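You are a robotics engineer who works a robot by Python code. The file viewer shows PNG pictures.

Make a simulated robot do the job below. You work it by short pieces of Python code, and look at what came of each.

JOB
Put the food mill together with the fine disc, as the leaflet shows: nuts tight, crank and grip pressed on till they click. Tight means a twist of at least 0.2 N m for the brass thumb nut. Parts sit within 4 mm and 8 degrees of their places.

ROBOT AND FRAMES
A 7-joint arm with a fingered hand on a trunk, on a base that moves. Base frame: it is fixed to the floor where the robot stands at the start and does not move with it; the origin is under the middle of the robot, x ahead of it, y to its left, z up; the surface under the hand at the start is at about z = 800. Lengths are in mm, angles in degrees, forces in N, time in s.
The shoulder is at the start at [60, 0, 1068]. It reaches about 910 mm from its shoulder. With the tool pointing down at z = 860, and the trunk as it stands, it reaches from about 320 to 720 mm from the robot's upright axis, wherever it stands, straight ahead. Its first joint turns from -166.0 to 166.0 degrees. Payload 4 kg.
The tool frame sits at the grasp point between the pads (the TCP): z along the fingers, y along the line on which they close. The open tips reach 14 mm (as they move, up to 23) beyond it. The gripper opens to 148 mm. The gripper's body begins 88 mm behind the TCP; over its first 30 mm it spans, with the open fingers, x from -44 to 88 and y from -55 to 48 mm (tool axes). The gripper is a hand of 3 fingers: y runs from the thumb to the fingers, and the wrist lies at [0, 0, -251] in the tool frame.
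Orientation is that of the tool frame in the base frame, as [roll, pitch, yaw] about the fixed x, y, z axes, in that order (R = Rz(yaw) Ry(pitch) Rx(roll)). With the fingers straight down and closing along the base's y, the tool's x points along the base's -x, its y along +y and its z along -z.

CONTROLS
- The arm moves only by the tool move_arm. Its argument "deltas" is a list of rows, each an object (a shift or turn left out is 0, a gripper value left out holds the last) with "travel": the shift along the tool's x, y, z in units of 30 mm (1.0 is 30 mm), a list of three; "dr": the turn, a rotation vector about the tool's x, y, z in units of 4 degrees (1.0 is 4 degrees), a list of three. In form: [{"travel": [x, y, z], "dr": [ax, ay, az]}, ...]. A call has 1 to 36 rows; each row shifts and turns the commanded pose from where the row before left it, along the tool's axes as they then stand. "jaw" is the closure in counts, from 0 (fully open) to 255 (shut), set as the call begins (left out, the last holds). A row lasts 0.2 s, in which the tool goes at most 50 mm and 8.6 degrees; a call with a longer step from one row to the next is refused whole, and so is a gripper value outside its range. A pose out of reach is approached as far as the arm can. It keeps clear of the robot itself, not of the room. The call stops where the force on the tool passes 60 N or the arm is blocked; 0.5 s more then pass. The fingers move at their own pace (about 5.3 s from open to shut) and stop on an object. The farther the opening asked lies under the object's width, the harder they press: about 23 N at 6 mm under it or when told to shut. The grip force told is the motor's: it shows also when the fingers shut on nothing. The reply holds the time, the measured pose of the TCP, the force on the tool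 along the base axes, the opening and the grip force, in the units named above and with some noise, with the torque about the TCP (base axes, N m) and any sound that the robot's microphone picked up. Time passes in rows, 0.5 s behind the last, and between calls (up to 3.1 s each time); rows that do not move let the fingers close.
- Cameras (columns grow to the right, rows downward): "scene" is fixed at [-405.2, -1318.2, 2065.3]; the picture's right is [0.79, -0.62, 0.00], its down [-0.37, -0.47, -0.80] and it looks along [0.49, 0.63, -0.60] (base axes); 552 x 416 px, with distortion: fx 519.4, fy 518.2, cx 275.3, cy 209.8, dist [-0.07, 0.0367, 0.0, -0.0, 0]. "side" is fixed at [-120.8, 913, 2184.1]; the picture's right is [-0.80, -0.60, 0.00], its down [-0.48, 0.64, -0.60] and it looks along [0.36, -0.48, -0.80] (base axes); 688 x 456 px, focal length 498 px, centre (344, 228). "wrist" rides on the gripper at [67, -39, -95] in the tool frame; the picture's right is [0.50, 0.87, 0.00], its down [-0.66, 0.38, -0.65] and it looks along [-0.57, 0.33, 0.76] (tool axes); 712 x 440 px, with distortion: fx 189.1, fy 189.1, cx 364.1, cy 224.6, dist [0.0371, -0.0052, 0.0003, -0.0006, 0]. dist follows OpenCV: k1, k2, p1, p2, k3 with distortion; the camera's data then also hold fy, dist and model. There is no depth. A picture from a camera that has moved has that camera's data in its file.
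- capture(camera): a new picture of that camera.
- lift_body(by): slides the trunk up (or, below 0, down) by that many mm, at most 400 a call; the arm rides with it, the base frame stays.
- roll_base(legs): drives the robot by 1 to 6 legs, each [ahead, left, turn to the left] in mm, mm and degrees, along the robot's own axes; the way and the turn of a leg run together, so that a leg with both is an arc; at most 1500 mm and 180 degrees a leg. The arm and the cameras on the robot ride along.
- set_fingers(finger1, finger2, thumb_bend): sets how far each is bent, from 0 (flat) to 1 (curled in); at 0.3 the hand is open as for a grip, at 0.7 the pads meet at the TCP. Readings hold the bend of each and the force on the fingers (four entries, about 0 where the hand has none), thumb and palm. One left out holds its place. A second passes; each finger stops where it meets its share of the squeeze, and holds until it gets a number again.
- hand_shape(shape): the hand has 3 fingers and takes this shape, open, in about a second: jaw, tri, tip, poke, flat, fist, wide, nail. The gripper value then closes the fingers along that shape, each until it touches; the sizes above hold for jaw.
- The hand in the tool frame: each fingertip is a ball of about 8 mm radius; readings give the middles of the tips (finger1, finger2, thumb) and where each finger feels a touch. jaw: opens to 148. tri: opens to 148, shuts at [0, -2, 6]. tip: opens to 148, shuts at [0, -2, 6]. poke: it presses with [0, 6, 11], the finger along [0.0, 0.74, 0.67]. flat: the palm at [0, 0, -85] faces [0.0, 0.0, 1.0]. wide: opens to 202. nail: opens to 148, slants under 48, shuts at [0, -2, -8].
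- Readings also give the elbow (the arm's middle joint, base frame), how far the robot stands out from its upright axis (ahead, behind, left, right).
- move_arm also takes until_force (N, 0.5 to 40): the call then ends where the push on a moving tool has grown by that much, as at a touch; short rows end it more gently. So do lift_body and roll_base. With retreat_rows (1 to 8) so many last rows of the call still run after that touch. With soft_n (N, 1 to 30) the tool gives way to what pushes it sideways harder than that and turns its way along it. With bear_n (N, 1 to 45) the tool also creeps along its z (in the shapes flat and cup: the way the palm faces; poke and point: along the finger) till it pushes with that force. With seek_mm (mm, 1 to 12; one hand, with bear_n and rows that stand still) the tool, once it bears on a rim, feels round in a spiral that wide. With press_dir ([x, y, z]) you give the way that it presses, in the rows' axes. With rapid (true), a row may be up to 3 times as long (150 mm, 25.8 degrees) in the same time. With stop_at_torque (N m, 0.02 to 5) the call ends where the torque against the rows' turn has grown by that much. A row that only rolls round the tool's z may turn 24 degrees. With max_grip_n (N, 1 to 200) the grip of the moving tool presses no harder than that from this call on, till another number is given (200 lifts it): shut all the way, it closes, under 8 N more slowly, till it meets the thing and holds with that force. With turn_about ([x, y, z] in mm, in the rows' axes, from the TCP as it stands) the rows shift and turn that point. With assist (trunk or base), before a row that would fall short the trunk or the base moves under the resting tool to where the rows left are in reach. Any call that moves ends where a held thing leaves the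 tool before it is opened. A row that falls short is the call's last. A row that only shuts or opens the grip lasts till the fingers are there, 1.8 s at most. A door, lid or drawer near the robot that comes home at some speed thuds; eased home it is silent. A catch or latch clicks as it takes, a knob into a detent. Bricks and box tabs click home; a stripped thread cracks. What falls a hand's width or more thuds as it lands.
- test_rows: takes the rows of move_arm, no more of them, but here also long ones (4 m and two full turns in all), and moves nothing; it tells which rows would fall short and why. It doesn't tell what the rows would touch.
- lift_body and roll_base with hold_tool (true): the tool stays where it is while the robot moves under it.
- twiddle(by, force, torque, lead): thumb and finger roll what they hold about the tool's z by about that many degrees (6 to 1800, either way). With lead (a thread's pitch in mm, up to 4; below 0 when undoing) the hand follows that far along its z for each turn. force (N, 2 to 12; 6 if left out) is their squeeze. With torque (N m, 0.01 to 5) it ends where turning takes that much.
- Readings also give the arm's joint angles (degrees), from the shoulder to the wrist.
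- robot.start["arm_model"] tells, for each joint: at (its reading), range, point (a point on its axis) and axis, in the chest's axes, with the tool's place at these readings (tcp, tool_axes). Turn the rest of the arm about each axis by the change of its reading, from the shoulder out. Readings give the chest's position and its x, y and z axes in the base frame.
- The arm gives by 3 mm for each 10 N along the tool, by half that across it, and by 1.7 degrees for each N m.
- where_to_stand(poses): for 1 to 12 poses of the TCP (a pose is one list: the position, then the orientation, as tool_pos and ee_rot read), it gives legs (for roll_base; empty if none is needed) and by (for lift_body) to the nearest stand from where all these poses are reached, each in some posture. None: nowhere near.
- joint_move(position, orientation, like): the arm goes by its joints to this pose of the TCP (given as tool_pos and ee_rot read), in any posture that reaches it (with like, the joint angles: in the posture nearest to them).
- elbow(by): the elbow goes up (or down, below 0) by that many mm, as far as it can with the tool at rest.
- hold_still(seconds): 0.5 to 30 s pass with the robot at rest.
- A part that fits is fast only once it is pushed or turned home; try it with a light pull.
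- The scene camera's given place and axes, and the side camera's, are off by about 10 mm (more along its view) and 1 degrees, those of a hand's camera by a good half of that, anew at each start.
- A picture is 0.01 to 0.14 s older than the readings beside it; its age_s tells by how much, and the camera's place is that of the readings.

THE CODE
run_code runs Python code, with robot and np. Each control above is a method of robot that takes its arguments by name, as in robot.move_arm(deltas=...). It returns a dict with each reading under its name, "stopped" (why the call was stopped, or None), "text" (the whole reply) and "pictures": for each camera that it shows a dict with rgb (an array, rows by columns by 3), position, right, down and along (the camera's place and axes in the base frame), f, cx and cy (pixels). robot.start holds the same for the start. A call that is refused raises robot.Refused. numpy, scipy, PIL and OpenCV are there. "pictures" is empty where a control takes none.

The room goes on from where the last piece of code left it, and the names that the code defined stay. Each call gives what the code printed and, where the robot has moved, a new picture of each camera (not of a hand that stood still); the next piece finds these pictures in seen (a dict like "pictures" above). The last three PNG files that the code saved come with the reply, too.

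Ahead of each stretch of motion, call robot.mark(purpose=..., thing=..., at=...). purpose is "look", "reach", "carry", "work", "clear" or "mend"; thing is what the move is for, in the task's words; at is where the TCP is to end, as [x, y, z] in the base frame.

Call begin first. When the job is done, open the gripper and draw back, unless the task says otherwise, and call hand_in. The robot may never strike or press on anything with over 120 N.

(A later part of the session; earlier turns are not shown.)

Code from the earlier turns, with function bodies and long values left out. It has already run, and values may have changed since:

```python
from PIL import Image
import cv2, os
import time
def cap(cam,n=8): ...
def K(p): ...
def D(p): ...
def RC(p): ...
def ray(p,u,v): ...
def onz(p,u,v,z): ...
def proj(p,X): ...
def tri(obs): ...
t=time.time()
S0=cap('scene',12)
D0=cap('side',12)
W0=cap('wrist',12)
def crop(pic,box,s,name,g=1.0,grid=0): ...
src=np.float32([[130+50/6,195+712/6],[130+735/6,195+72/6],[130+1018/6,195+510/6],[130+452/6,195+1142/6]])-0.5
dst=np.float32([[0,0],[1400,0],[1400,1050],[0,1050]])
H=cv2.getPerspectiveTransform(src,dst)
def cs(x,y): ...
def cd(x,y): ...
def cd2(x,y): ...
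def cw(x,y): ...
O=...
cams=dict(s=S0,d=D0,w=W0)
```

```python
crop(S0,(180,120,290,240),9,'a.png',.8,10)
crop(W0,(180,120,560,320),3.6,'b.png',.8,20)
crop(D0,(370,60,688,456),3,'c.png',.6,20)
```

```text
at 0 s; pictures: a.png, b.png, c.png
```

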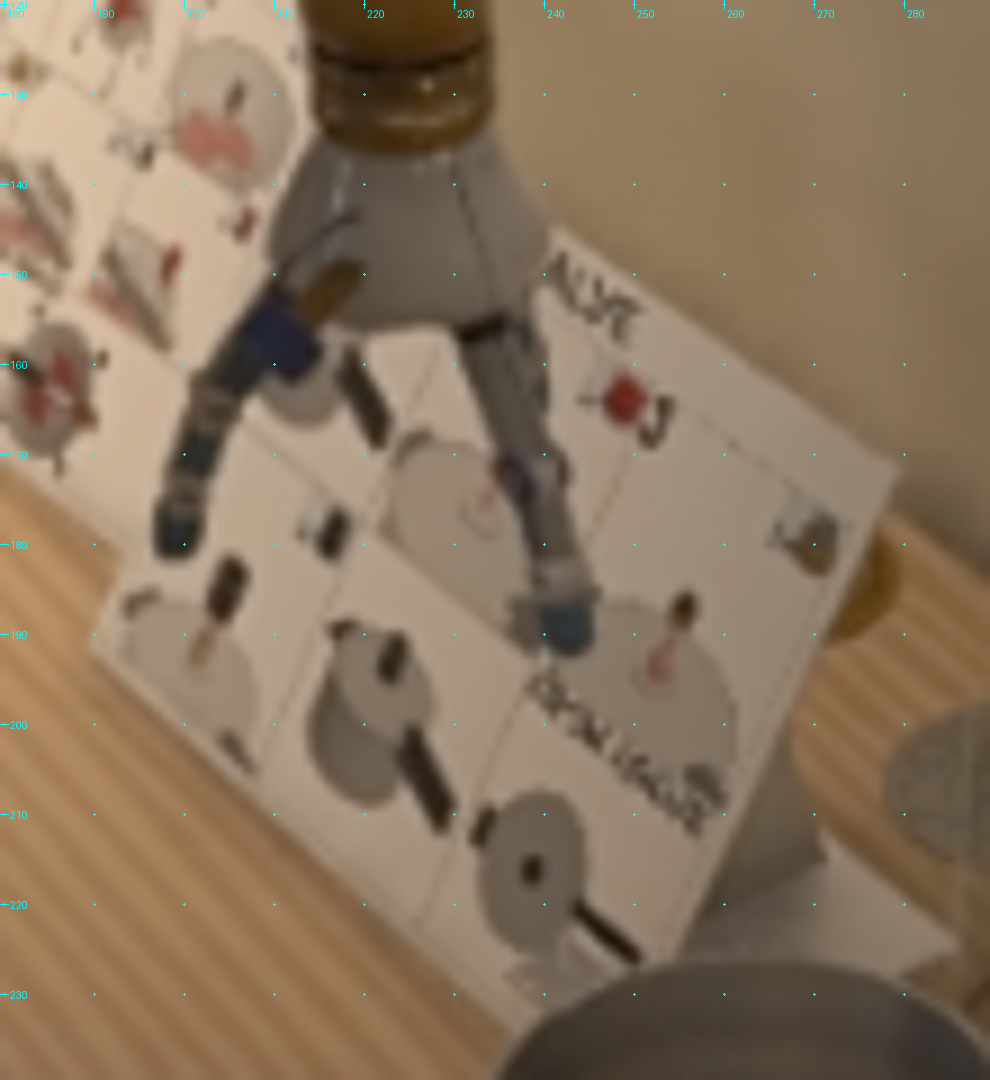

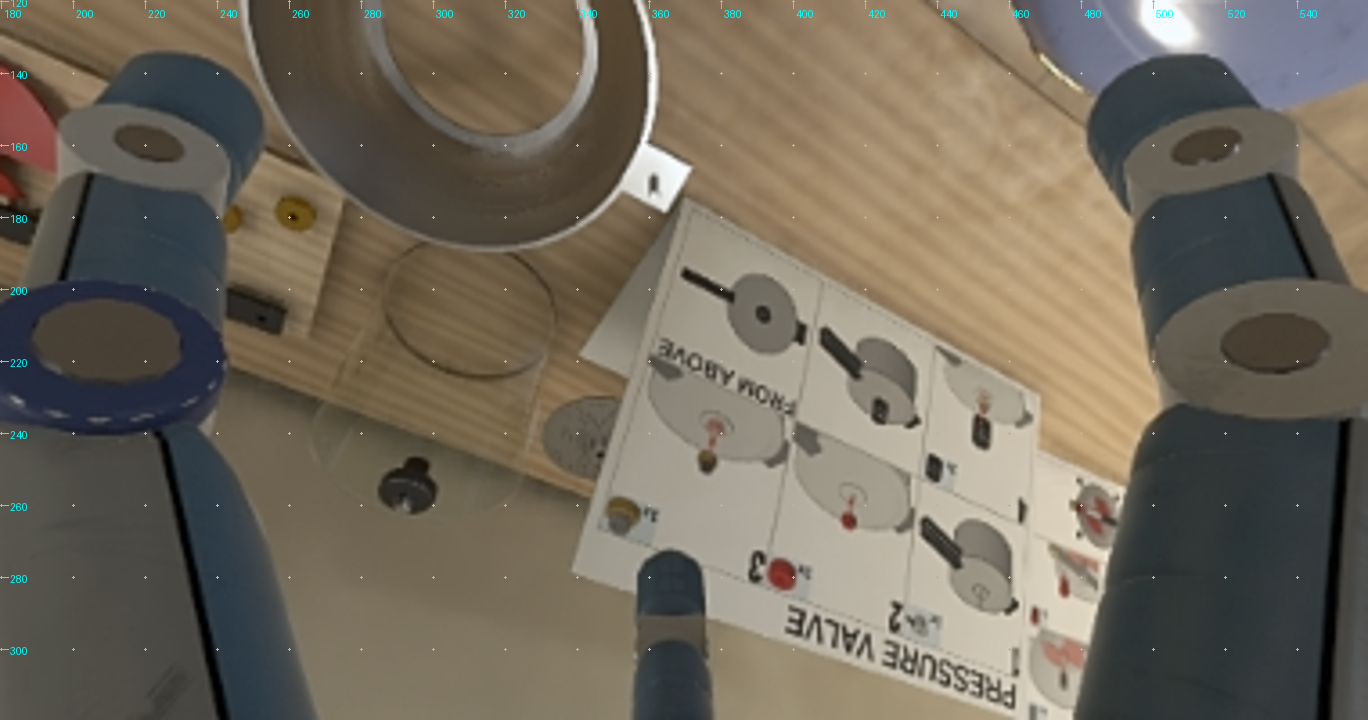

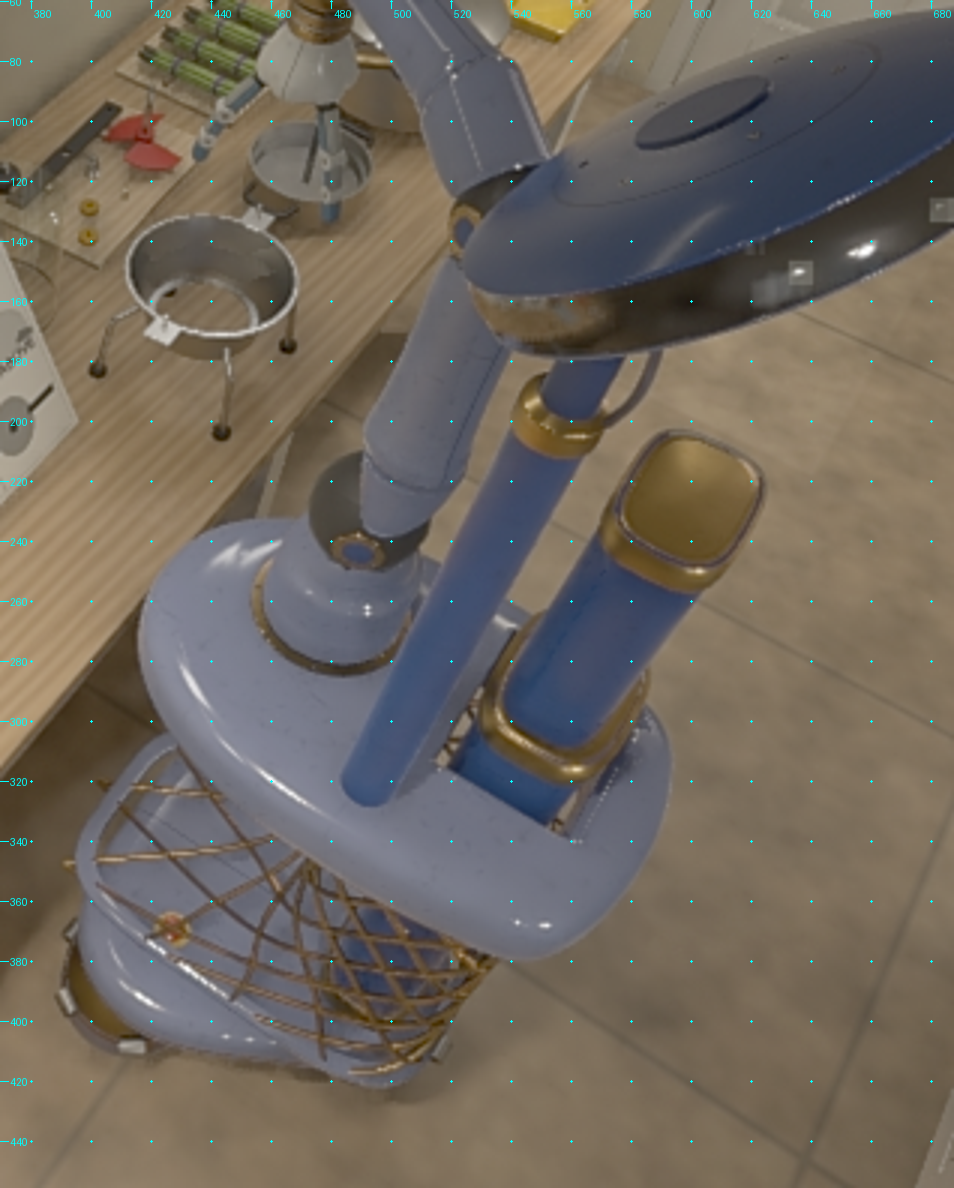

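```python
from scipy.spatial.transform import Rotation as Rot
from scipy.optimize import least_squares
def Rof(r): return Rot.from_euler('xyz',r['ee_rot'],degrees=True).as_matrix()
def tipsW(r): return np.array(r['tool_pos'])+np.array(r['fingertips'])@Rof(r).T
st=robot.start
def cs2(x,y): return (180+x/9-.5,120+y/9-.5)
def cw2(x,y): return (180+x/3.6-.5,120+y/3.6-.5)
def cs3(x,y): return (50+x/7-.5,30+y/7-.5)
def cw3(x,y): return (420+x/5-.5,190+y/5-.5)
O['pvTR']['s']=cs2(902,463); O['pvTR']['w']=cw2(571,570)
O['pvBR']['w']=cw2(685,196)
O['pvred']=dict(s=cs2(625,400),d=cd2(727,369),w=cw2(782,574))
O['pvdot']=dict(s=cs2(532,871),d=cd2(995,657),w=cw2(763,314))
O['pvbr']=dict(s=cs2(684,607),d=cd2(904,372),w=cw2(708,461))
O['pvk']=dict(s=cs2(392,659),d=cd2(779,785),w=cw2(880,410))
O['pvBL']=dict(s=cs2(88,649),w=cw2(1040,394))
O['grip']=dict(s=cs3(616,979),d=(210+805/9-.5,330+213/9-.5))
O['yel']=dict(s=cs3(364,440),w=cw3(878,637))
O['blk']=dict(s=cs3(248,470),w=cw3(993,605))
O['tcorner']=dict(s=cs3(248,470),w=cw3(993,605)); del O['tcorner']
O['plate']=dict(s=cs3(235,562),w=cw3(1013,537))
del O['pvfoot']
S0['cam']='s';D0['cam']='d';W0['cam']='w'
OBS=[]
for k,o in O.items():
    for c,uv in o.items(): OBS.append((cams[c],k,uv,0.5))
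T=tipsW(st)
KN=[(S0,T[0],cs2(175,537),.8),(S0,T[2],cs2(567,632),.8),(D0,T[1],cd(780,328),.8),(D0,T[0],cd(1170,508),.8),
    (W0,T[1],cw2(670,580),3.)]
for p,X,uv,s in KN: print(proj(p,X).round(1),np.round(uv,1))
print(proj(W0,T))
CAL={'s':np.zeros(6),'d':np.zeros(6),'w':np.zeros(6)}
def cor(p,c=None):
    c=CAL[p['cam']] if c is None else c
    R=RC(p); u,_,vt=np.linalg.svd(R); R=u@vt
    R2=Rot.from_rotvec(np.radians(c[3:])).as_matrix()@R
    q=dict(p); q['position']=np.array(p['position'])+R.T@c[:3]; q['right'],q['down'],q['along']=R2
    return q
def fproj(p,X):
    c=RC(p)@(X-p['position']); x,y=c[0]/c[2],c[1]/c[2]; k1,k2,p1,p2,k3=D(p); r2=x*x+y*y; g=1+k1*r2+k2*r2*r2
    return np.array([p['f']*(x*g+2*p1*x*y+p2*(r2+2*x*x))+p['cx'],p.get('fy',p['f'])*(y*g+p1*(r2+2*y*y)+2*p2*x*y)+p['cy']])
PT={}
def BA(extra=None,verbose=True):
    names=sorted({o[1] for o in OBS})
    x0=[CAL[c] for c in 'sdw']+[tri([(cor(p),*uv) for p,k,uv,s in OBS if k==n])[0] for n in names]
    def f(x):
        C={c:x[6*i:6*i+6] for i,c in enumerate('sdw')}; Pp={n:x[18+3*i:21+3*i] for i,n in enumerate(names)}
        ca={}
        def g(p):
            if id(p) not in ca: ca[id(p)]=cor(p,C[p['cam']])
            return ca[id(p)]
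        r=[(fproj(g(p),Pp[k])-uv)/s for p,k,uv,s in OBS]+[(fproj(g(p),X)-uv)/s for p,X,uv,s in KN]
        r+=[C['s']/[7,7,14,.7,.7,.7],C['d']/[7,7,14,.7,.7,.7],C['w']/[4,4,7,.4,.4,.4]]
        if extra: r.append(np.array(extra(Pp)))
        return np.concatenate(r)
    s=least_squares(f,np.concatenate(x0),loss='soft_l1',f_scale=1.5); x=s.x
    for i,c in enumerate('sdw'): CAL[c]=x[6*i:6*i+6]
    for i,n in enumerate(names): PT[n]=x[18+3*i:21+3*i]
    r=f(x)
    if verbose:
        for c in CAL: print(c,CAL[c].round(2))
        for n in names: print(n,PT[n].round(1),[ (o[0]['cam'],round(float(np.hypot(*r[2*i:2*i+2])*o[3]),1)) for i,o in enumerate(OBS) if o[1]==n])
        print('known',r[2*len(OBS):2*len(OBS)+2*len(KN)].round(1))
def ex(P):
    zs=[P[k][2] for k in('footNL','footNR','footFL','footFR')]
    return [(z-np.mean(zs))/1 for z in zs]+[(P['pvBR'][2]-P['pvBL'][2])/1,(P['pvBR'][2]-802)/6,(P['plate'][2]-P['pvBR'][2])/3,(P['studL'][2]-P['studR'][2])/.5,(P['brL'][2]-P['brR'][2])/.5,(P['studLtop'][2]-P['studRtop'][2])/.5]
BA(ex)
s,d,w=cor(S0),cor(D0),cor(W0)
print('disc',onz(s,*cs(551,229),803),onz(s,*cs(442,229),803),onz(s,*cs(660,229),803))
print('disc2',onz(d,*cd2(245,718),803))
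print('glass',onz(s,*cs(632,445),800),onz(s,*cs(775,445),800))
print('back edge',onz(s,*cs(800,272),800),onz(s,*cs(1390,700),800),onz(d,*cd2(200,545),800))
print('front edge',onz(s,*cs(100,855),800),onz(d,210+500/9,330+985/9,800),onz(d,210+1075/9,330+292/9,800))
print('pvfoot',onz(s,*cs(505,352),801),onz(w,*cw(965,716),801))
print('pvTL',onz(d,*cd2(221,682),PT['pvTR'][2]))
print('crank',onz(d,210+413/9-.5,330+611/9-.5,825),onz(d,210+205/9-.5,330+770/9-.5,815))
print('legs',onz(d,310,447,0), onz(s,259,335,760))
```

```text
[208.4 179.6] [198.9 179.2]
[252.3 189.8] [242.5 189.7]
[433.5 110.7] [436.2 110.9]
[476.2 130.4] [479.5 130.9]
[365.7 282.3] [365.6 280.6]
[[503.46431189 153.61471139]
 [365.6795318  282.32348035]
 [229.82396396 153.59796857]]
s [ 2.69 -1.97 -9.97  0.1  -1.02  0.35]
d [-2.11 -1.62 11.36 -0.06  0.15 -0.07]
w [ 0.19  1.27 -4.08  0.22 -0.2  -0.09]
blk [ 461.2 1470.6  808.5] [('s', 0.0), ('w', 0.0)]
boardNL [ 564.1 -355.8  811.9] [('s', 0.1), ('d', 0.1)]
boardNR [ 571.9 -652.7  812.2] [('s', 0.2), ('w', 0.2)]
brL [ 705.9 -384.6  832.8] [('s', 0.4), ('w', 0.4)]
brM [ 711.8 -494.9  830.9] [('s', 0.2), ('d', 0.3)]
brR [ 713.2 -608.8  832.9] [('s', 0.3), ('d', 0.2), ('w', 0.3)]
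footFL [ 467.6 -206.5  805.2] [('s', 0.1), ('d', 0.1)]
footFR [ 471.8 -378.1  805.1] [('s', 0.2), ('d', 0.3)]
footNL [ 295.4 -212.1  805.1] [('s', 0.1), ('d', 0.1), ('w', 0.1)]
footNR [ 300.6 -384.3  805.1] [('s', 0.1), ('d', 0.1), ('w', 0.1)]
grip [331.3 538.4 839. ] [('s', 0.1), ('d', 0.0)]
hub [ 637.5 -577.7  849.2] [('s', 0.1), ('d', 0.6), ('w', 0.2)]
knob [ 635.2 -231.8 1012.6] [('s', 0.3), ('d', 0.3), ('w', 0.3)]
nut1 [ 598.3 -381.9  826.1] [('s', 0.1), ('d', 0.2), ('w', 0.2)]
nut2 [ 628.6 -429.4  826.3] [('s', 0.2), ('d', 0.2)]
plate [ 388.5 1319.8  805.7] [('s', 0.1), ('w', 0.1)]
pvBL [447.1 296.5 805.3] [('s', 0.1), ('w', 0.1)]
pvBR [ 440.8 -123.1  805.4] [('d', 0.1), ('w', 0.1)]
pvTR [ 590.8 -124.7 1066.3] [('d', 0.1), ('w', 0.3), ('s', 0.7)]
pvbr [539.6 -48.9 979.3] [('s', 0.1), ('d', 0.1), ('w', 0.1)]
pvdot [473.9 -30.  861.4] [('s', 0.3), ('d', 0.0), ('w', 0.2)]
pvk [491.7 100.5 890.6] [('s', 0.2), ('d', 0.1), ('w', 0.0)]
pvred [ 569.9   31.9 1029.3] [('s', 0.2), ('d', 0.0), ('w', 0.2)]
shafttop [ 635.6 -578.   925.2] [('s', 0.3), ('d', 0.3), ('w', 0.2)]
spring [ 668.  -491.6  842.3] [('s', 0.5), ('d', 0.6)]
springb [ 665.9 -495.2  813.8] [('s', 0.0), ('d', 0.0)]
studL [ 379.4 -184.7  952.4] [('d', 0.1), ('w', 0.1)]
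studLtop [ 379.7 -183.4  972.3] [('d', 0.2), ('w', 0.1)]
studR [ 387.3 -407.3  952.4] [('s', 0.2), ('d', 0.6), ('w', 0.2)]
studRtop [ 386.7 -406.3  972.3] [('d', 0.2), ('w', 0.1)]
yel [ 563.5 1476.4  804.6] [('s', 0.1), ('w', 0.1)]
known [-0.3 -0.1 -0.2 -0.3 -0.  -0.3 -0.3 -0.5 -0.2 -0.6]
disc [727.28431824 -53.83638873 803.        ] [676.68316123 -15.13088863 803.        ] [777.98837271 -92.6177979  803.        ]
disc2 [745.36786675 158.05601413 803.        ]
glass [ 638.10450444 -227.76072241  800.        ] [ 699.83332199 -275.30407821  800.        ]
back edge [ 817.55605278 -170.19840341  800.        ] [ 809.82666339 -612.35140997  800.        ] [832.19919225  91.96495722 800.        ]
front edge [ 237.44219074 -301.65632117  800.        ] [259.61197678 762.35779163 800.        ] [256.05618902 496.16369084 800.        ]
pvfoot [ 634.14437145 -124.31224355  801.        ] [ 636.72115808 -123.03572813  801.        ]
pvTL [ 598.64079624  294.48647026 1066.27100004]
crank [348.15157894 701.89103001 825.        ] [368.32380033 772.01604008 815.        ]
legs [311.3090328 589.1194922   0.       ] [ 238.78184007 -465.9337707   760.        ]
at 0 s; pictures: none, as the robot has not moved
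```

```python
def cd3(x,y): return (370+x/3-.5,60+y/3-.5)
for nm,px,zs in [('wheel',(70,930),(60,100)),('wheel',(60,990),(30,60)),('wheel',(130,1050),(60,100)),('rear',(440,1048),(60,100)),
 ('cage base',(75,865),(200,250,300)),('cage base',(170,735),(200,250,300)),('plate',(140,635),(850,880)),('plate',(170,555),(850,880)),('plate',(260,518),(850,880)),('j1 ring',(335,600),(880,906))]:
    print(nm,[onz(d,*cd3(*px),z).round() for z in zs])
print('leg R', [onz(s,260,415,z).round() for z in (300,400,500)], 'leg L',onz(d,310,451,0))
crop(S0,(0,190,290,416),4.5,'a.png',.6,20)
crop(W0,(340,0,712,200),3.6,'b.png',.7,20)
for dx in (0,):
    print(robot.where_to_stand(poses=[[727,-54,812,180,0,180],[383,-296,880,180,0,180],[383,-296,1100,180,0,180]]))
    print(robot.where_to_stand(poses=[[727,-54,812,180,0,180],[383,-296,880,180,0,180],[637,-578,880,180,0,180],[712,-495,825,180,0,90]]))
```

```text
wheel [array([214., 132.,  60.]), array([208., 147., 100.])]
wheel [array([180., 204.,  30.]), array([176., 214.,  60.])]
wheel [array([ 51., 225.,  60.]), array([ 48., 238., 100.])]
rear [array([-290.,  -38.,   60.]), array([-287.,  -20.,  100.])]
cage base [array([239., 101., 200.]), array([230., 122., 250.]), array([221., 142., 300.])]
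cage base [array([ 240., -154.,  200.]), array([ 231., -127.,  250.]), array([ 222., -100.,  300.])]
plate [array([210., 114., 850.]), array([203., 132., 880.])]
plate [array([239.,   8., 850.]), array([231.,  28., 880.])]
plate [array([186., -95., 850.]), array([179., -72., 880.])]
j1 ring [array([ 65., -26., 880.]), array([ 61.,  -7., 906.])]
leg R [array([ 238., -470.,  300.]), array([ 202., -518.,  400.]), array([ 165., -566.,  500.])] leg L [301.49701708 600.99158669   0.        ]
{'stopped': None, 'text': 'legs: [[150.0, 0.0, 0.0]]\nby: 0.0', 'legs': [[150.0, 0.0, 0.0]], 'by': 0.0, 'pictures': {}}
{'stopped': None, 'text': 'legs: None\nby: None', 'legs': None, 'by': None, 'pictures': {}}
at 0 s; pictures: scene, wrist, side, a.png, b.png
```

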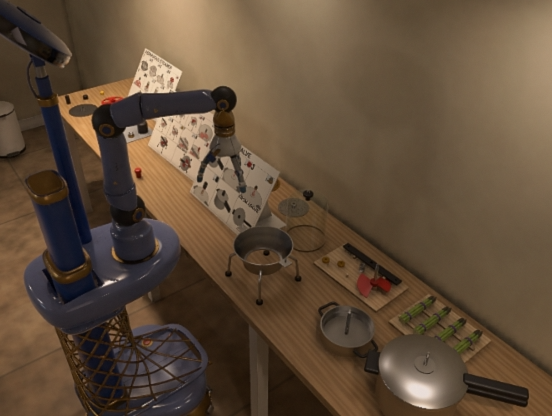

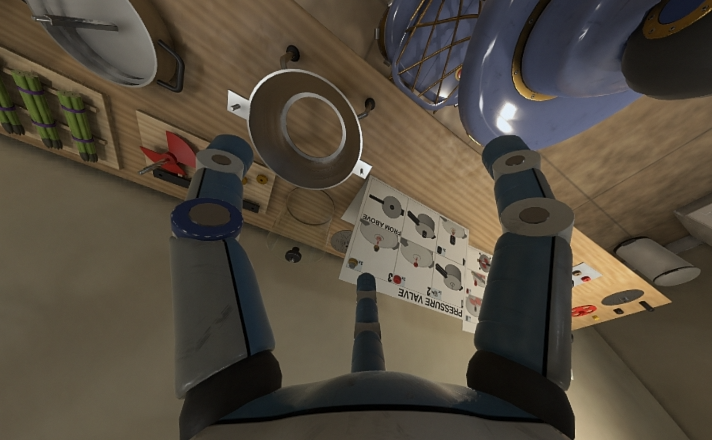

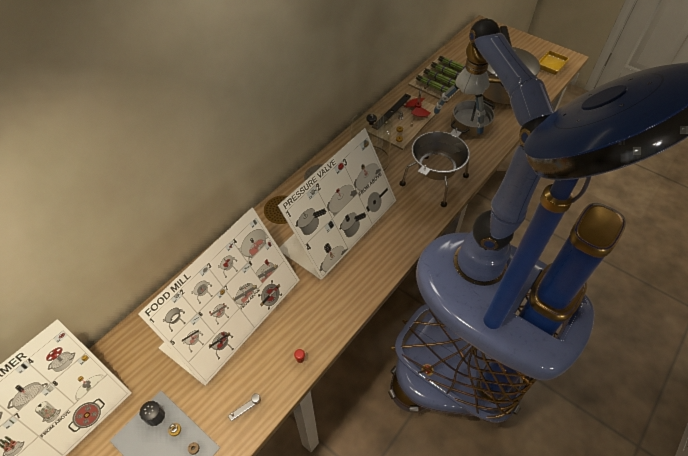

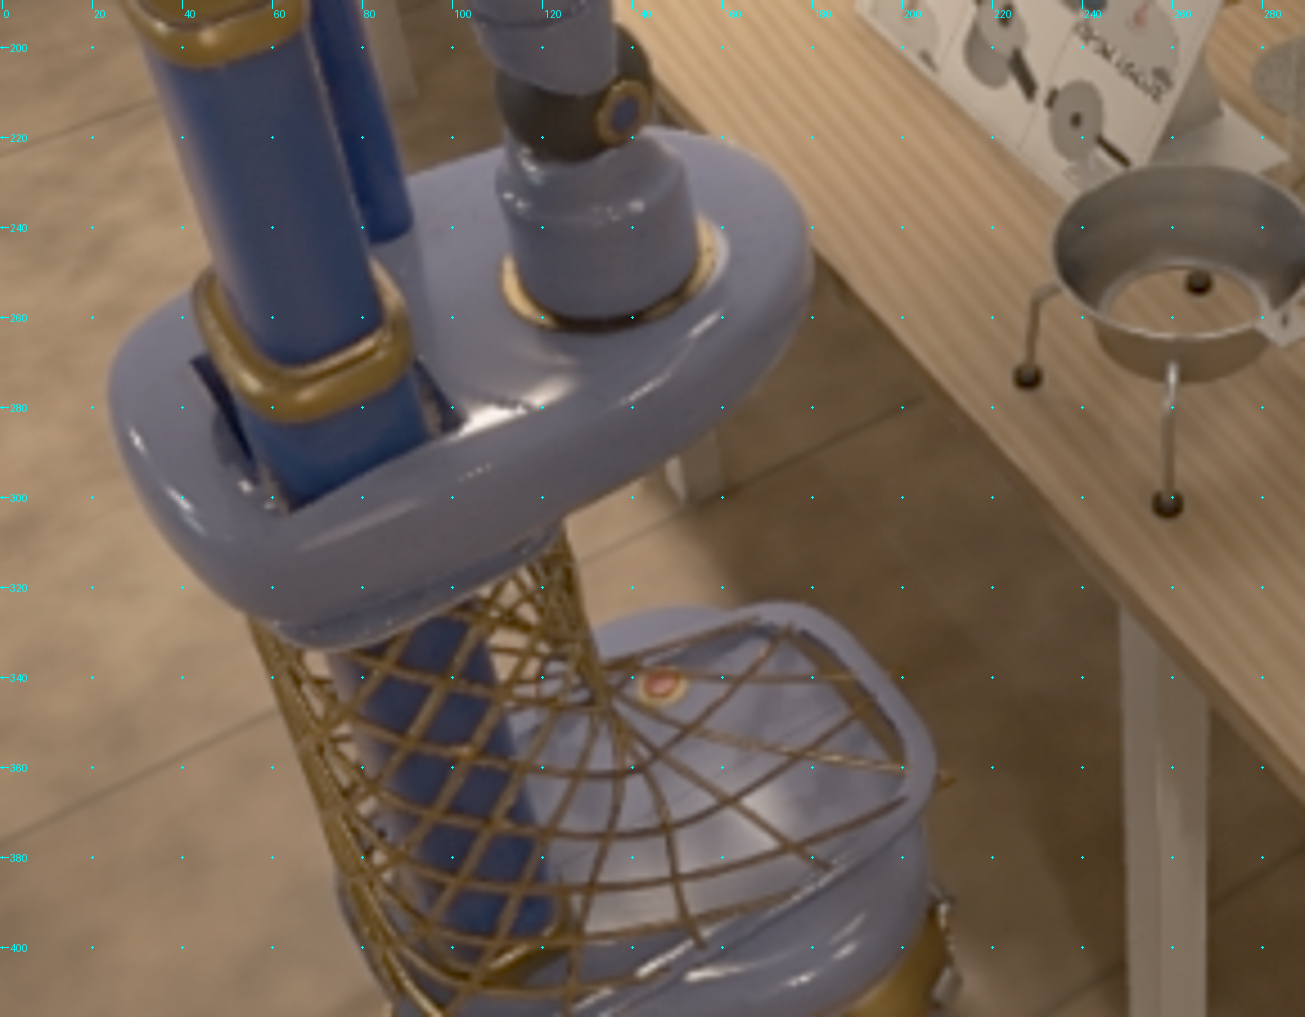

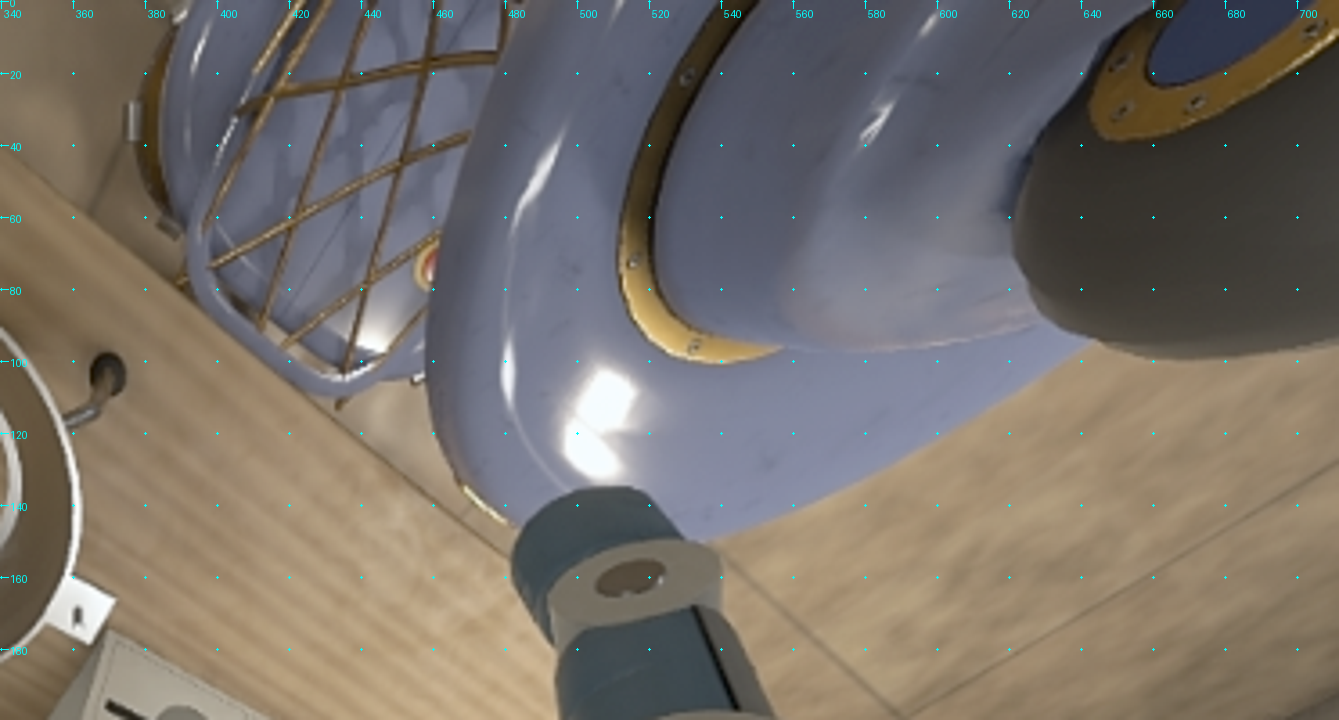

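```python
print(robot.where_to_stand(poses=[[383,-296,960,180,0,180],[637,-578,900,180,0,180],[712,-495,838,180,0,90],[667,-493,840,180,0,180],[379,-184,980,180,0,180]])['text'])
def show(r,full=False):
    ks=['stopped','clock','tool_pos','ee_rot','ft_force','ft_torque','opening','grasp_force','finger forces']
    if full: ks+=['fingertips','joint angles','elbow','robot x, y, heading','chest position','trunk travel left (down, up)','bend']
    print('; '.join(f"{k}={np.round(r[k],2).tolist() if k!='stopped' else r[k]}" for k in ks if k in r))
    known=set(robot.start.keys())
    for k in r:
        if k not in known: print('  extra',k,r[k])
    ex=[l for l in r['text'].split('\n') if l.split(':')[0] not in r]
    if ex: print('  text:',ex)
robot.mark(purpose='reach',thing='fine disc',at=[727,-54,822])
r=robot.lift_body(by=75); show(r,1)
r=robot.roll_base(legs=[[100,0,0]]); show(r,1)
LAST=r
def capc(c,n=6):
    p=cap({'s':'scene','d':'side','w':'wrist'}[c],n); p['cam']=c; p['st']=LAST; return p
W1=capc('w'); print(W1['r'],W1['position'])
crop(W1,(0,0,712,330),2.2,'a.png',.7,20)
```

```text
legs: [[150.0, -675.0, 0.0], [0.0, 0.0, 60.0]]
by: 0.0
stopped=None; clock=1.5; tool_pos=[302.5, -222.5, 1289.0]; ee_rot=[-180.0, 0.1, 180.0]; ft_force=[0.6, 0.3, 0.0]; ft_torque=[0.0, 0.01, 0.02]; opening=147.9; grasp_force=0.0; finger forces=[0.0, 0.1, 0.0, 0.0, 0.0, 0.0]; fingertips=[[71.4, 42.4, 5.8], [-71.1, 41.8, 6.6], [-0.1, -81.9, 5.7]]; joint angles=[-15.7, -8.2, -50.7, 91.0, -6.3, 94.2, -125.2]; elbow=[46.0, -36.1, 1478.8]; robot x, y, heading=[1.9, -1.4, 0.3]; chest position=[-0.2, 0.4, 1141.8]; trunk travel left (down, up)=[-578.0, 12.0]; bend=[0.3, 0.3, 0.3]
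stopped=None; clock=2.9; tool_pos=[402.5, -222.6, 1288.8]; ee_rot=[-179.9, 0.2, 180.0]; ft_force=[0.5, -0.3, 0.9]; ft_torque=[-0.01, 0.0, 0.0]; opening=147.9; grasp_force=0.0; finger forces=[0.0, 0.1, 0.1, 0.1, 0.0, 0.1]; fingertips=[[71.4, 42.4, 5.8], [-71.1, 41.8, 6.6], [-0.1, -81.9, 5.7]]; joint angles=[-15.7, -8.1, -50.8, 90.8, -6.3, 94.2, -125.3]; elbow=[144.4, -32.5, 1478.9]; robot x, y, heading=[100.8, -0.4, 0.2]; chest position=[98.9, 0.3, 1142.4]; trunk travel left (down, up)=[-578.0, 12.0]; bend=[0.3, 0.3, 0.3]
{'stopped': None, 'text': 'taken', 'taken': ''} [ 335.2 -263.1 1382.9]
at 3 s; pictures: scene, wrist, side, a.png
```

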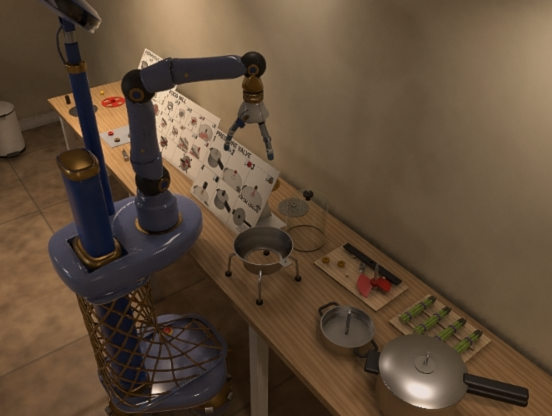

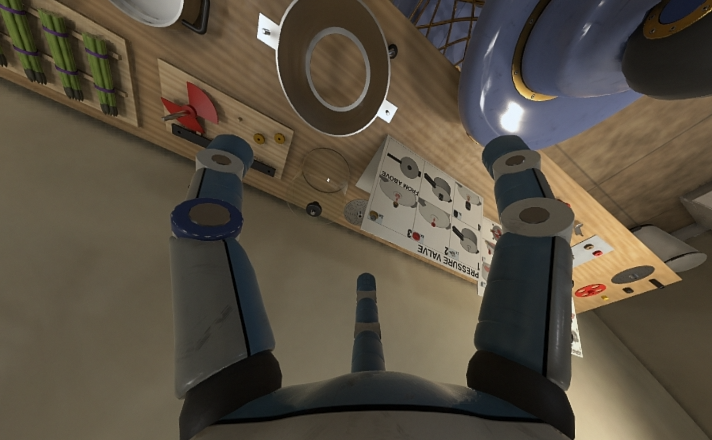

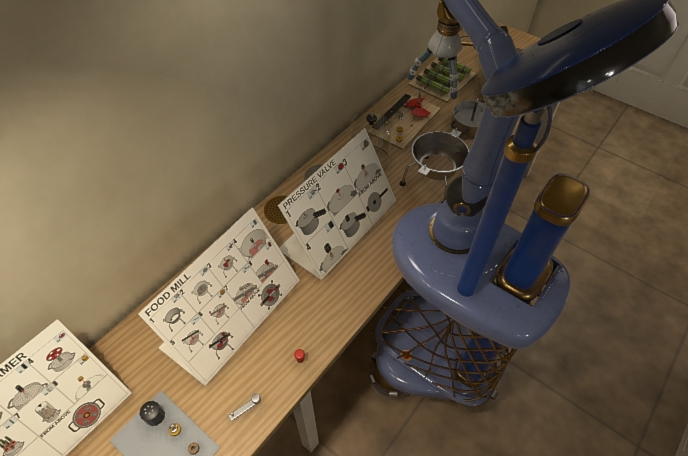

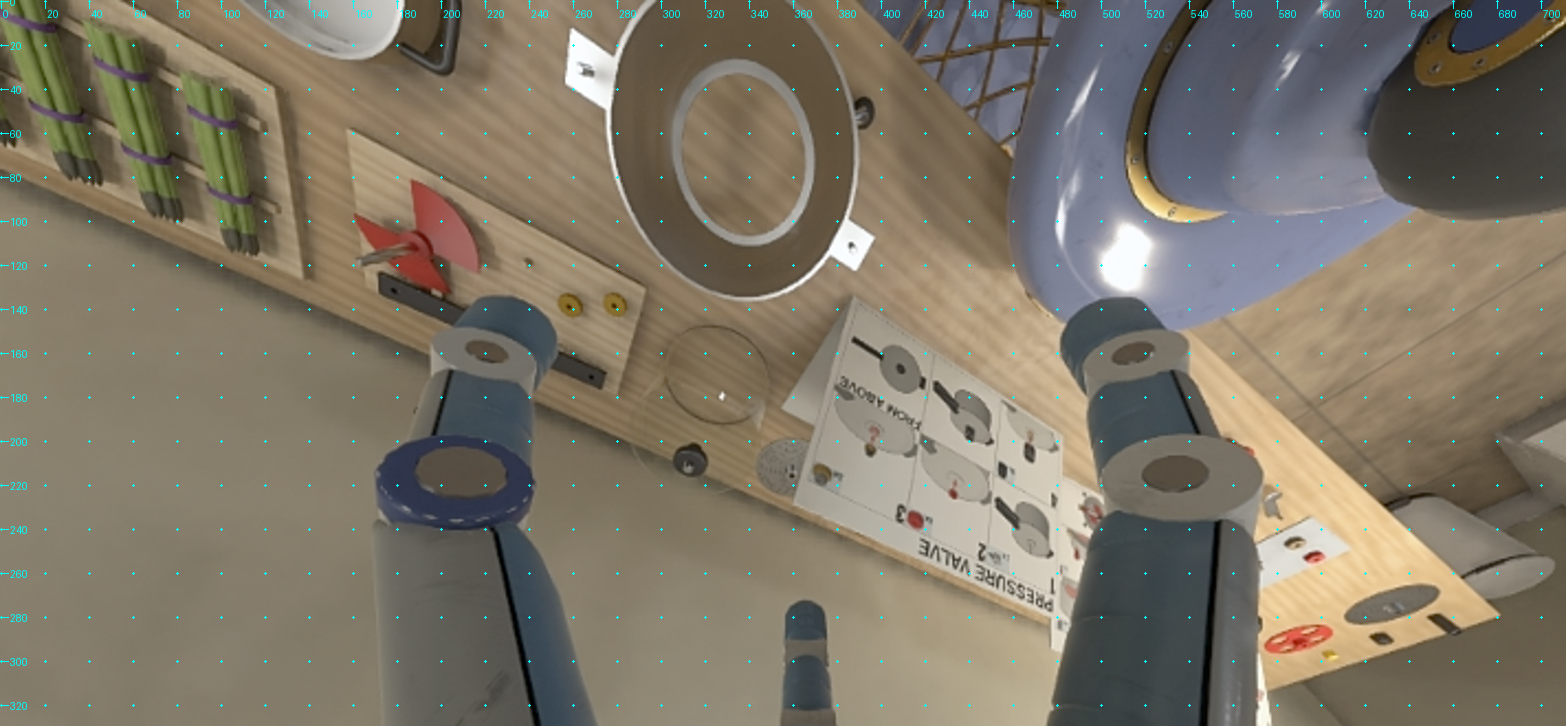

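```python
from scipy.spatial.transform import Slerp
from scipy.ndimage import gaussian_filter1d
def Rd(yaw,tilt=None):
    R=Rot.from_euler('xyz',[180,0,yaw],degrees=True).as_matrix()
    return R if tilt is None else Rot.from_rotvec(np.radians(tilt)).as_matrix()@R
CMD=[np.array(LAST['tool_pos'],float),Rd(180)]
def mkrows(poses,p0,R0):
    rows=[];p,R=p0,R0
    for q,Q in poses:
        rows.append({'travel':(R.T@(q-p)/30).tolist(),'dr':(np.degrees(Rot.from_matrix(R.T@Q).as_rotvec())/4).tolist()}); p,R=q,Q
    return rows
def plan(wps,step=38,ang=7.5,rnd=15,start=None,ease=True):
    p0,R0=start or CMD
    ps=[p0];Rs=[R0]
    for w_ in wps:
        if isinstance(w_,tuple): ps.append(np.array(w_[0],float));Rs.append(w_[1])
        else: ps.append(np.array(w_,float));Rs.append(Rs[-1])
    L=[0]
    for i in range(1,len(ps)):
        L.append(L[-1]+max(np.linalg.norm(ps[i]-ps[i-1])/step,np.degrees(Rot.from_matrix(Rs[i-1].T@Rs[i]).magnitude())/ang,1e-6))
    L=np.array(L);N=600;ss=np.linspace(0,L[-1],N)
    Pp=np.stack([np.interp(ss,L,[p[k] for p in ps]) for k in range(3)],1)
    if rnd and len(ps)>2:
        sg=rnd/step/(L[-1]/N); pad=np.concatenate([2*Pp[0]-Pp[:0:-1],Pp,2*Pp[-1]-Pp[-2::-1]])
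        Pp=gaussian_filter1d(pad,sg,axis=0)[N-1:2*N-1]; Pp[0]=ps[0];Pp[-1]=ps[-1]
    if ease and L[-1]>2.5: wts=[.45,.8]+[1]*int(np.ceil(L[-1]-2.3))+[.7,.35]
    else: wts=[1]*int(np.ceil(L[-1]-1e-9))
    s_=np.minimum(np.cumsum(wts)/np.sum(wts)*L[-1],L[-1])
    sl=Slerp(L,Rot.from_matrix(np.array(Rs)))
    return [(np.array([np.interp(x,ss,Pp[:,k]) for k in range(3)]),sl(x).as_matrix()) for x in s_]
def sync(r=None):
    r=r or LAST; CMD[0]=np.array(r['tool_pos'],float); CMD[1]=Rof(r)
def go(wps,step=38,ang=7.5,rnd=15,still=0,full=False,ease=True,test=False,**kw):
    global LAST
    poses=plan(wps,step,ang,rnd,ease=ease) if wps else []
    rows=mkrows(poses,*CMD)+[{'travel':[0,0,0]}]*still
    if test:
        print(len(rows),robot.test_rows(deltas=rows)['text']); return
    r=robot.move_arm(deltas=rows,**kw); LAST=r
    if poses: CMD[0],CMD[1]=poses[-1]
    if r['stopped'] or any(k in kw for k in('bear_n','soft_n','seek_mm')): CMD[0]=np.array(r['tool_pos'],float)
    if r['stopped'] and np.degrees(Rot.from_matrix(CMD[1].T@Rof(r)).magnitude())>.7: CMD[1]=Rof(r)
    show(r,full); return r
AM=robot.start['arm_model']
def fk(r=None,q=None):
    r=r or LAST; q=r['joint angles'] if q is None else q
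    R=np.eye(3);t=np.zeros(3);pts=[]
    for i in range(7):
        a=np.array(AM['axis'][i]);p=np.array(AM['point'][i]); pts.append(R@p+t)
        Ri=Rot.from_rotvec(a/np.linalg.norm(a)*np.radians(q[i]-AM['at'][i])).as_matrix()
        t=t+R@(p-Ri@p);R=R@Ri
    pts.append(R@np.array(AM['tcp'])+t)
    A=np.array(r['chest axes']).T
    return np.array(pts)@A.T+r['chest position']
wp=[[690,-70,1160],[718,-56,1020]]
go(wp,test=True); go(wp+[[727,-54,815]],test=True)
robot.mark(purpose='reach',thing='fine disc',at=[727,-54,822])
r=go(wp,step=34,rnd=25,jaw=190,full=True)
print(fk().round())
W2=capc('w');S2=capc('s');D2=capc('d')
crop(W2,(150,0,560,300),3.5,'a.png',.7,20)
```

```text
15 every row is in reach
fingertips at the last pose, as now bent (base frame): [[648.0, -15.0, 1014.0], [790.0, -15.0, 1015.0], [719.0, -138.0, 1015.0]]
21 every row is in reach
fingertips at the last pose, as now bent (base frame): [[657.0, -13.0, 810.0], [799.0, -13.0, 810.0], [728.0, -136.0, 810.0]]
stopped=None; clock=6.8; tool_pos=[719.2, -55.9, 1020.7]; ee_rot=[-179.9, 0.2, 180.0]; ft_force=[-0.3, -0.2, -0.6]; ft_torque=[0.0, 0.01, -0.01]; opening=36.9; grasp_force=0.0; finger forces=[0.0, 0.1, 0.0, 0.0, 0.1, 0.0]; fingertips=[[22.5, 13.8, 5.2], [-22.8, 12.7, 6.4], [0.1, -27.4, 5.6]]; joint angles=[-14.7, 46.4, -36.1, 72.2, 27.0, 69.7, -112.0]; elbow=[424.3, 47.6, 1353.5]; robot x, y, heading=[100.7, -0.4, 0.2]; chest position=[100.7, 0.8, 1142.4]; trunk travel left (down, up)=[-578.0, 12.0]; bend=[0.6, 0.6, 0.6]
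  extra joints allow a turn about the tool's z of [300.0, -100.0]
[[ 1.610e+02  1.000e+00  9.810e+02]
 [ 1.610e+02  1.000e+00  1.143e+03]
 [ 2.310e+02  1.900e+01  1.212e+03]
 [ 4.220e+02  4.700e+01  1.353e+03]
 [ 5.280e+02  2.200e+01  1.348e+03]
 [ 7.200e+02 -5.600e+01  1.272e+03]
 [ 7.200e+02 -5.600e+01  1.202e+03]
 [ 7.200e+02 -5.600e+01  1.021e+03]]
at 7 s; pictures: scene, wrist, side, a.png
```

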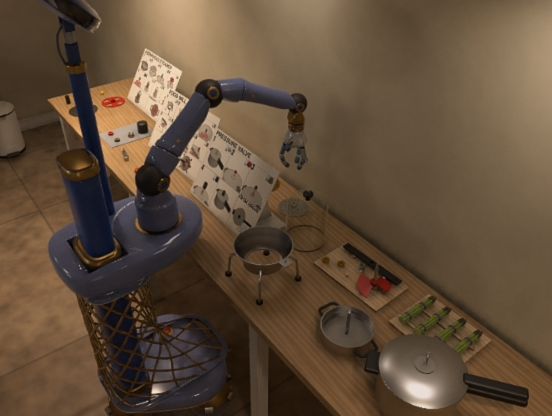

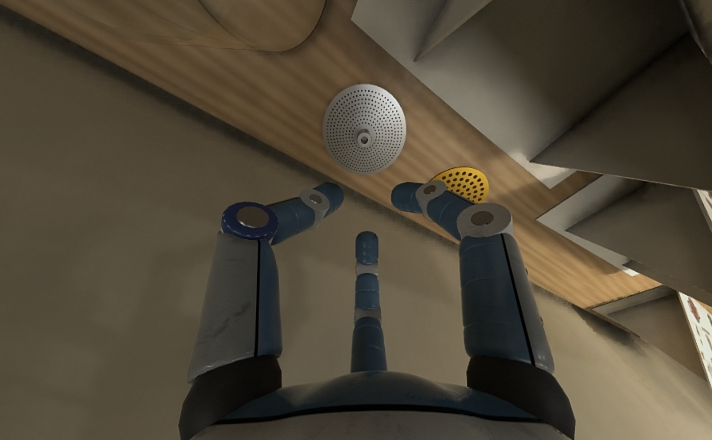

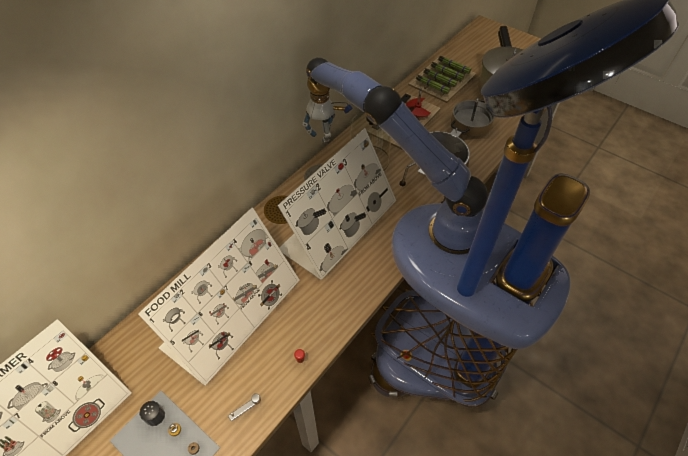

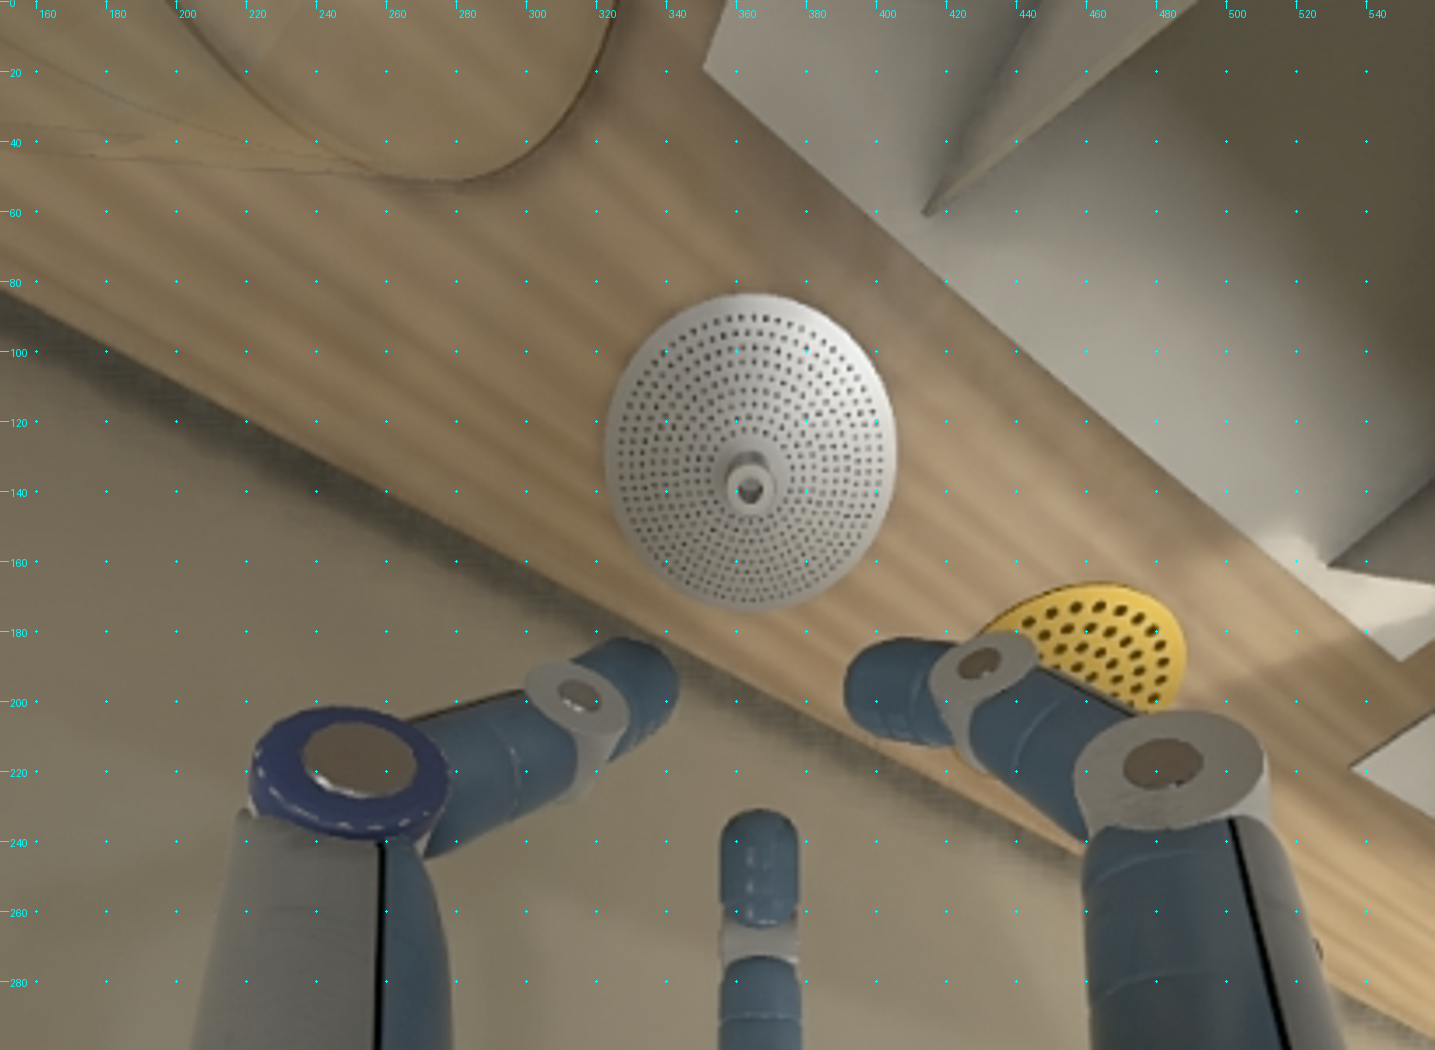

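```python
np.set_printoptions(suppress=True,precision=2)
def mk(box0,s): return lambda x,y:(box0[0]+x/s-.5,box0[1]+y/s-.5)
def add(p,m,sig=0.5,**pts):
    for k,v in pts.items(): OBS.append((p,k,m(*v),sig))
m2=mk((150,0),3.5);m1=mk((0,0),2.2)
add(W2,m2,dhub=(751,489),pvfoot=(703,67))
add(S0,cs,dhub=(551,203),pvfoot=(505,352)); add(W0,cw,pvfoot=(965,716))
add(W1,m1,.6,pvfoot=(782,411),nut1=(615,304),nut2=(569,306),brL=(591,377),brR=(393,290),knob=(689,463),pvBR=(854,295),pvTR=(793,502),pvred=(916,520),pvdot=(900,369),pvbr=(870,451),boardNL=(645,286),boardNR=(347,128),shafttop=(359,261),yel=(1331,656),blk=(1381,638))
T=tipsW(LAST)
KN.append((W2,T[1],m2(760,848),1.5)); KN.append((W2,T[0],m2(893,690),1.5)); KN.append((W2,T[2],m2(629,688),1.5))
BA(ex)
w=cor(W2)
for z in (802,805): print([onz(w,*m2(*p),z) for p in [(604,450),(897,450),(751,293),(751,611)]])
print([onz(w,*m2(*p),PT['dhub'][2]) for p in [(726,489),(776,489),(738,489),(764,489)]])
print('wall',[onz(w,*m2(*p),800) for p in [(10,292),(600,615),(1060,850)]])
crop(W2,(310,75,420,185),9,'a.png',.8,10)
```

```text
s [ 2.22 -0.96 -4.94  0.09 -1.05  0.19]
d [-1.18 -5.66 19.84  0.01  0.14 -0.17]
w [-1.48  0.19 -1.72  0.25 -0.27 -0.24]
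blk [ 463.5 1462.3  812.2] [('s', 0.0), ('w', 0.2), ('w', 0.2)]
boardNL [ 562.5 -357.2  812.1] [('s', 0.3), ('d', 0.3), ('w', 0.4)]
boardNR [ 570.7 -651.4  810.6] [('s', 0.1), ('w', 0.3), ('w', 0.3)]
brL [ 705.8 -385.2  831.8] [('s', 0.2), ('w', 0.7), ('w', 0.7)]
brM [ 710.2 -495.   830.3] [('s', 0.2), ('d', 0.3)]
brR [ 711.4 -608.2  831.8] [('s', 0.2), ('d', 0.2), ('w', 0.3), ('w', 0.6)]
dhub [730.6 -50.3 817.3] [('w', 0.0), ('s', 0.1)]
footFL [ 467.3 -207.   805.4] [('s', 0.1), ('d', 0.2)]
footFR [ 471.2 -378.   805.2] [('s', 0.2), ('d', 0.3)]
footNL [ 296.1 -212.2  805.4] [('s', 0.2), ('d', 0.1), ('w', 0.1)]
footNR [ 301.  -383.5  805.3] [('s', 0.1), ('d', 0.1), ('w', 0.0)]
grip [332.5 534.7 841.2] [('s', 0.1), ('d', 0.0)]
hub [ 636.4 -576.8  847.7] [('s', 0.1), ('d', 0.8), ('w', 0.3)]
knob [ 635.  -232.9 1011.8] [('s', 0.4), ('d', 0.1), ('w', 0.5), ('w', 0.7)]
nut1 [ 597.  -381.9  825.8] [('s', 0.1), ('d', 0.3), ('w', 0.1), ('w', 0.3)]
nut2 [ 627.3 -430.2  826.2] [('s', 0.3), ('d', 0.3), ('w', 0.2)]
plate [ 391.3 1316.6  807.8] [('s', 0.3), ('w', 0.2)]
pvBL [447.7 293.8 806.6] [('s', 0.2), ('w', 0.1)]
pvBR [ 440.3 -123.8  806.7] [('d', 0.0), ('w', 0.1), ('w', 0.1)]
pvTR [ 589.9 -126.8 1065.1] [('d', 0.1), ('w', 0.2), ('s', 1.0), ('w', 0.6)]
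pvbr [539.7 -50.8 979. ] [('s', 0.1), ('d', 0.1), ('w', 0.3), ('w', 0.4)]
pvdot [474.1 -31.8 861.7] [('s', 0.4), ('d', 0.1), ('w', 0.2), ('w', 0.4)]
pvfoot [ 633.5 -124.2  803. ] [('w', 0.2), ('s', 0.5), ('w', 0.2), ('w', 0.8)]
pvk [491.8  98.2 891.2] [('s', 0.1), ('d', 0.1), ('w', 0.0)]
pvred [ 569.6   29.6 1028.9] [('s', 0.1), ('d', 0.0), ('w', 0.1), ('w', 0.0)]
shafttop [ 634.6 -577.3  923.5] [('s', 0.2), ('d', 0.1), ('w', 0.1), ('w', 0.1)]
spring [ 666.7 -491.6  841.7] [('s', 0.5), ('d', 0.6)]
springb [ 664.5 -495.2  813.2] [('s', 0.0), ('d', 0.0)]
studL [ 379.9 -185.5  951.9] [('d', 0.2), ('w', 0.1)]
studLtop [ 380.  -184.3  972. ] [('d', 0.2), ('w', 0.1)]
studR [ 387.2 -406.7  951.8] [('s', 0.3), ('d', 0.7), ('w', 0.2)]
studRtop [ 386.5 -405.6  972. ] [('d', 0.1), ('w', 0.0)]
yel [ 563.9 1463.1  810.9] [('s', 0.1), ('w', 0.2), ('w', 0.4)]
known [-0.9 -0.3 -0.5 -0.6 -0.1 -0.5 -0.  -0.6  0.3  0.  -0.4 -1.6 -0.6  0.7
  0.3 -0. ]
[array([ 752.83, -111.02,  802.  ]), array([689.24,  -0.84, 802.  ]), array([674.33, -82.74, 802.  ]), array([785.6 , -18.49, 802.  ])]
[array([ 751.87, -110.89,  805.  ]), array([688.89,  -1.76, 805.  ]), array([674.12, -82.88, 805.  ]), array([784.33, -19.24, 805.  ])]
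[array([735.98, -59.65, 817.26]), array([725.25, -41.05, 817.26]), array([733.4 , -55.19, 817.26]), array([727.82, -45.52, 817.26])]
wall [array([ 815.72, -319.18,  800.  ]), array([827.32, -84.27, 800.  ]), array([834.48, 256.08, 800.  ])]
at 7 s; pictures: a.png
```

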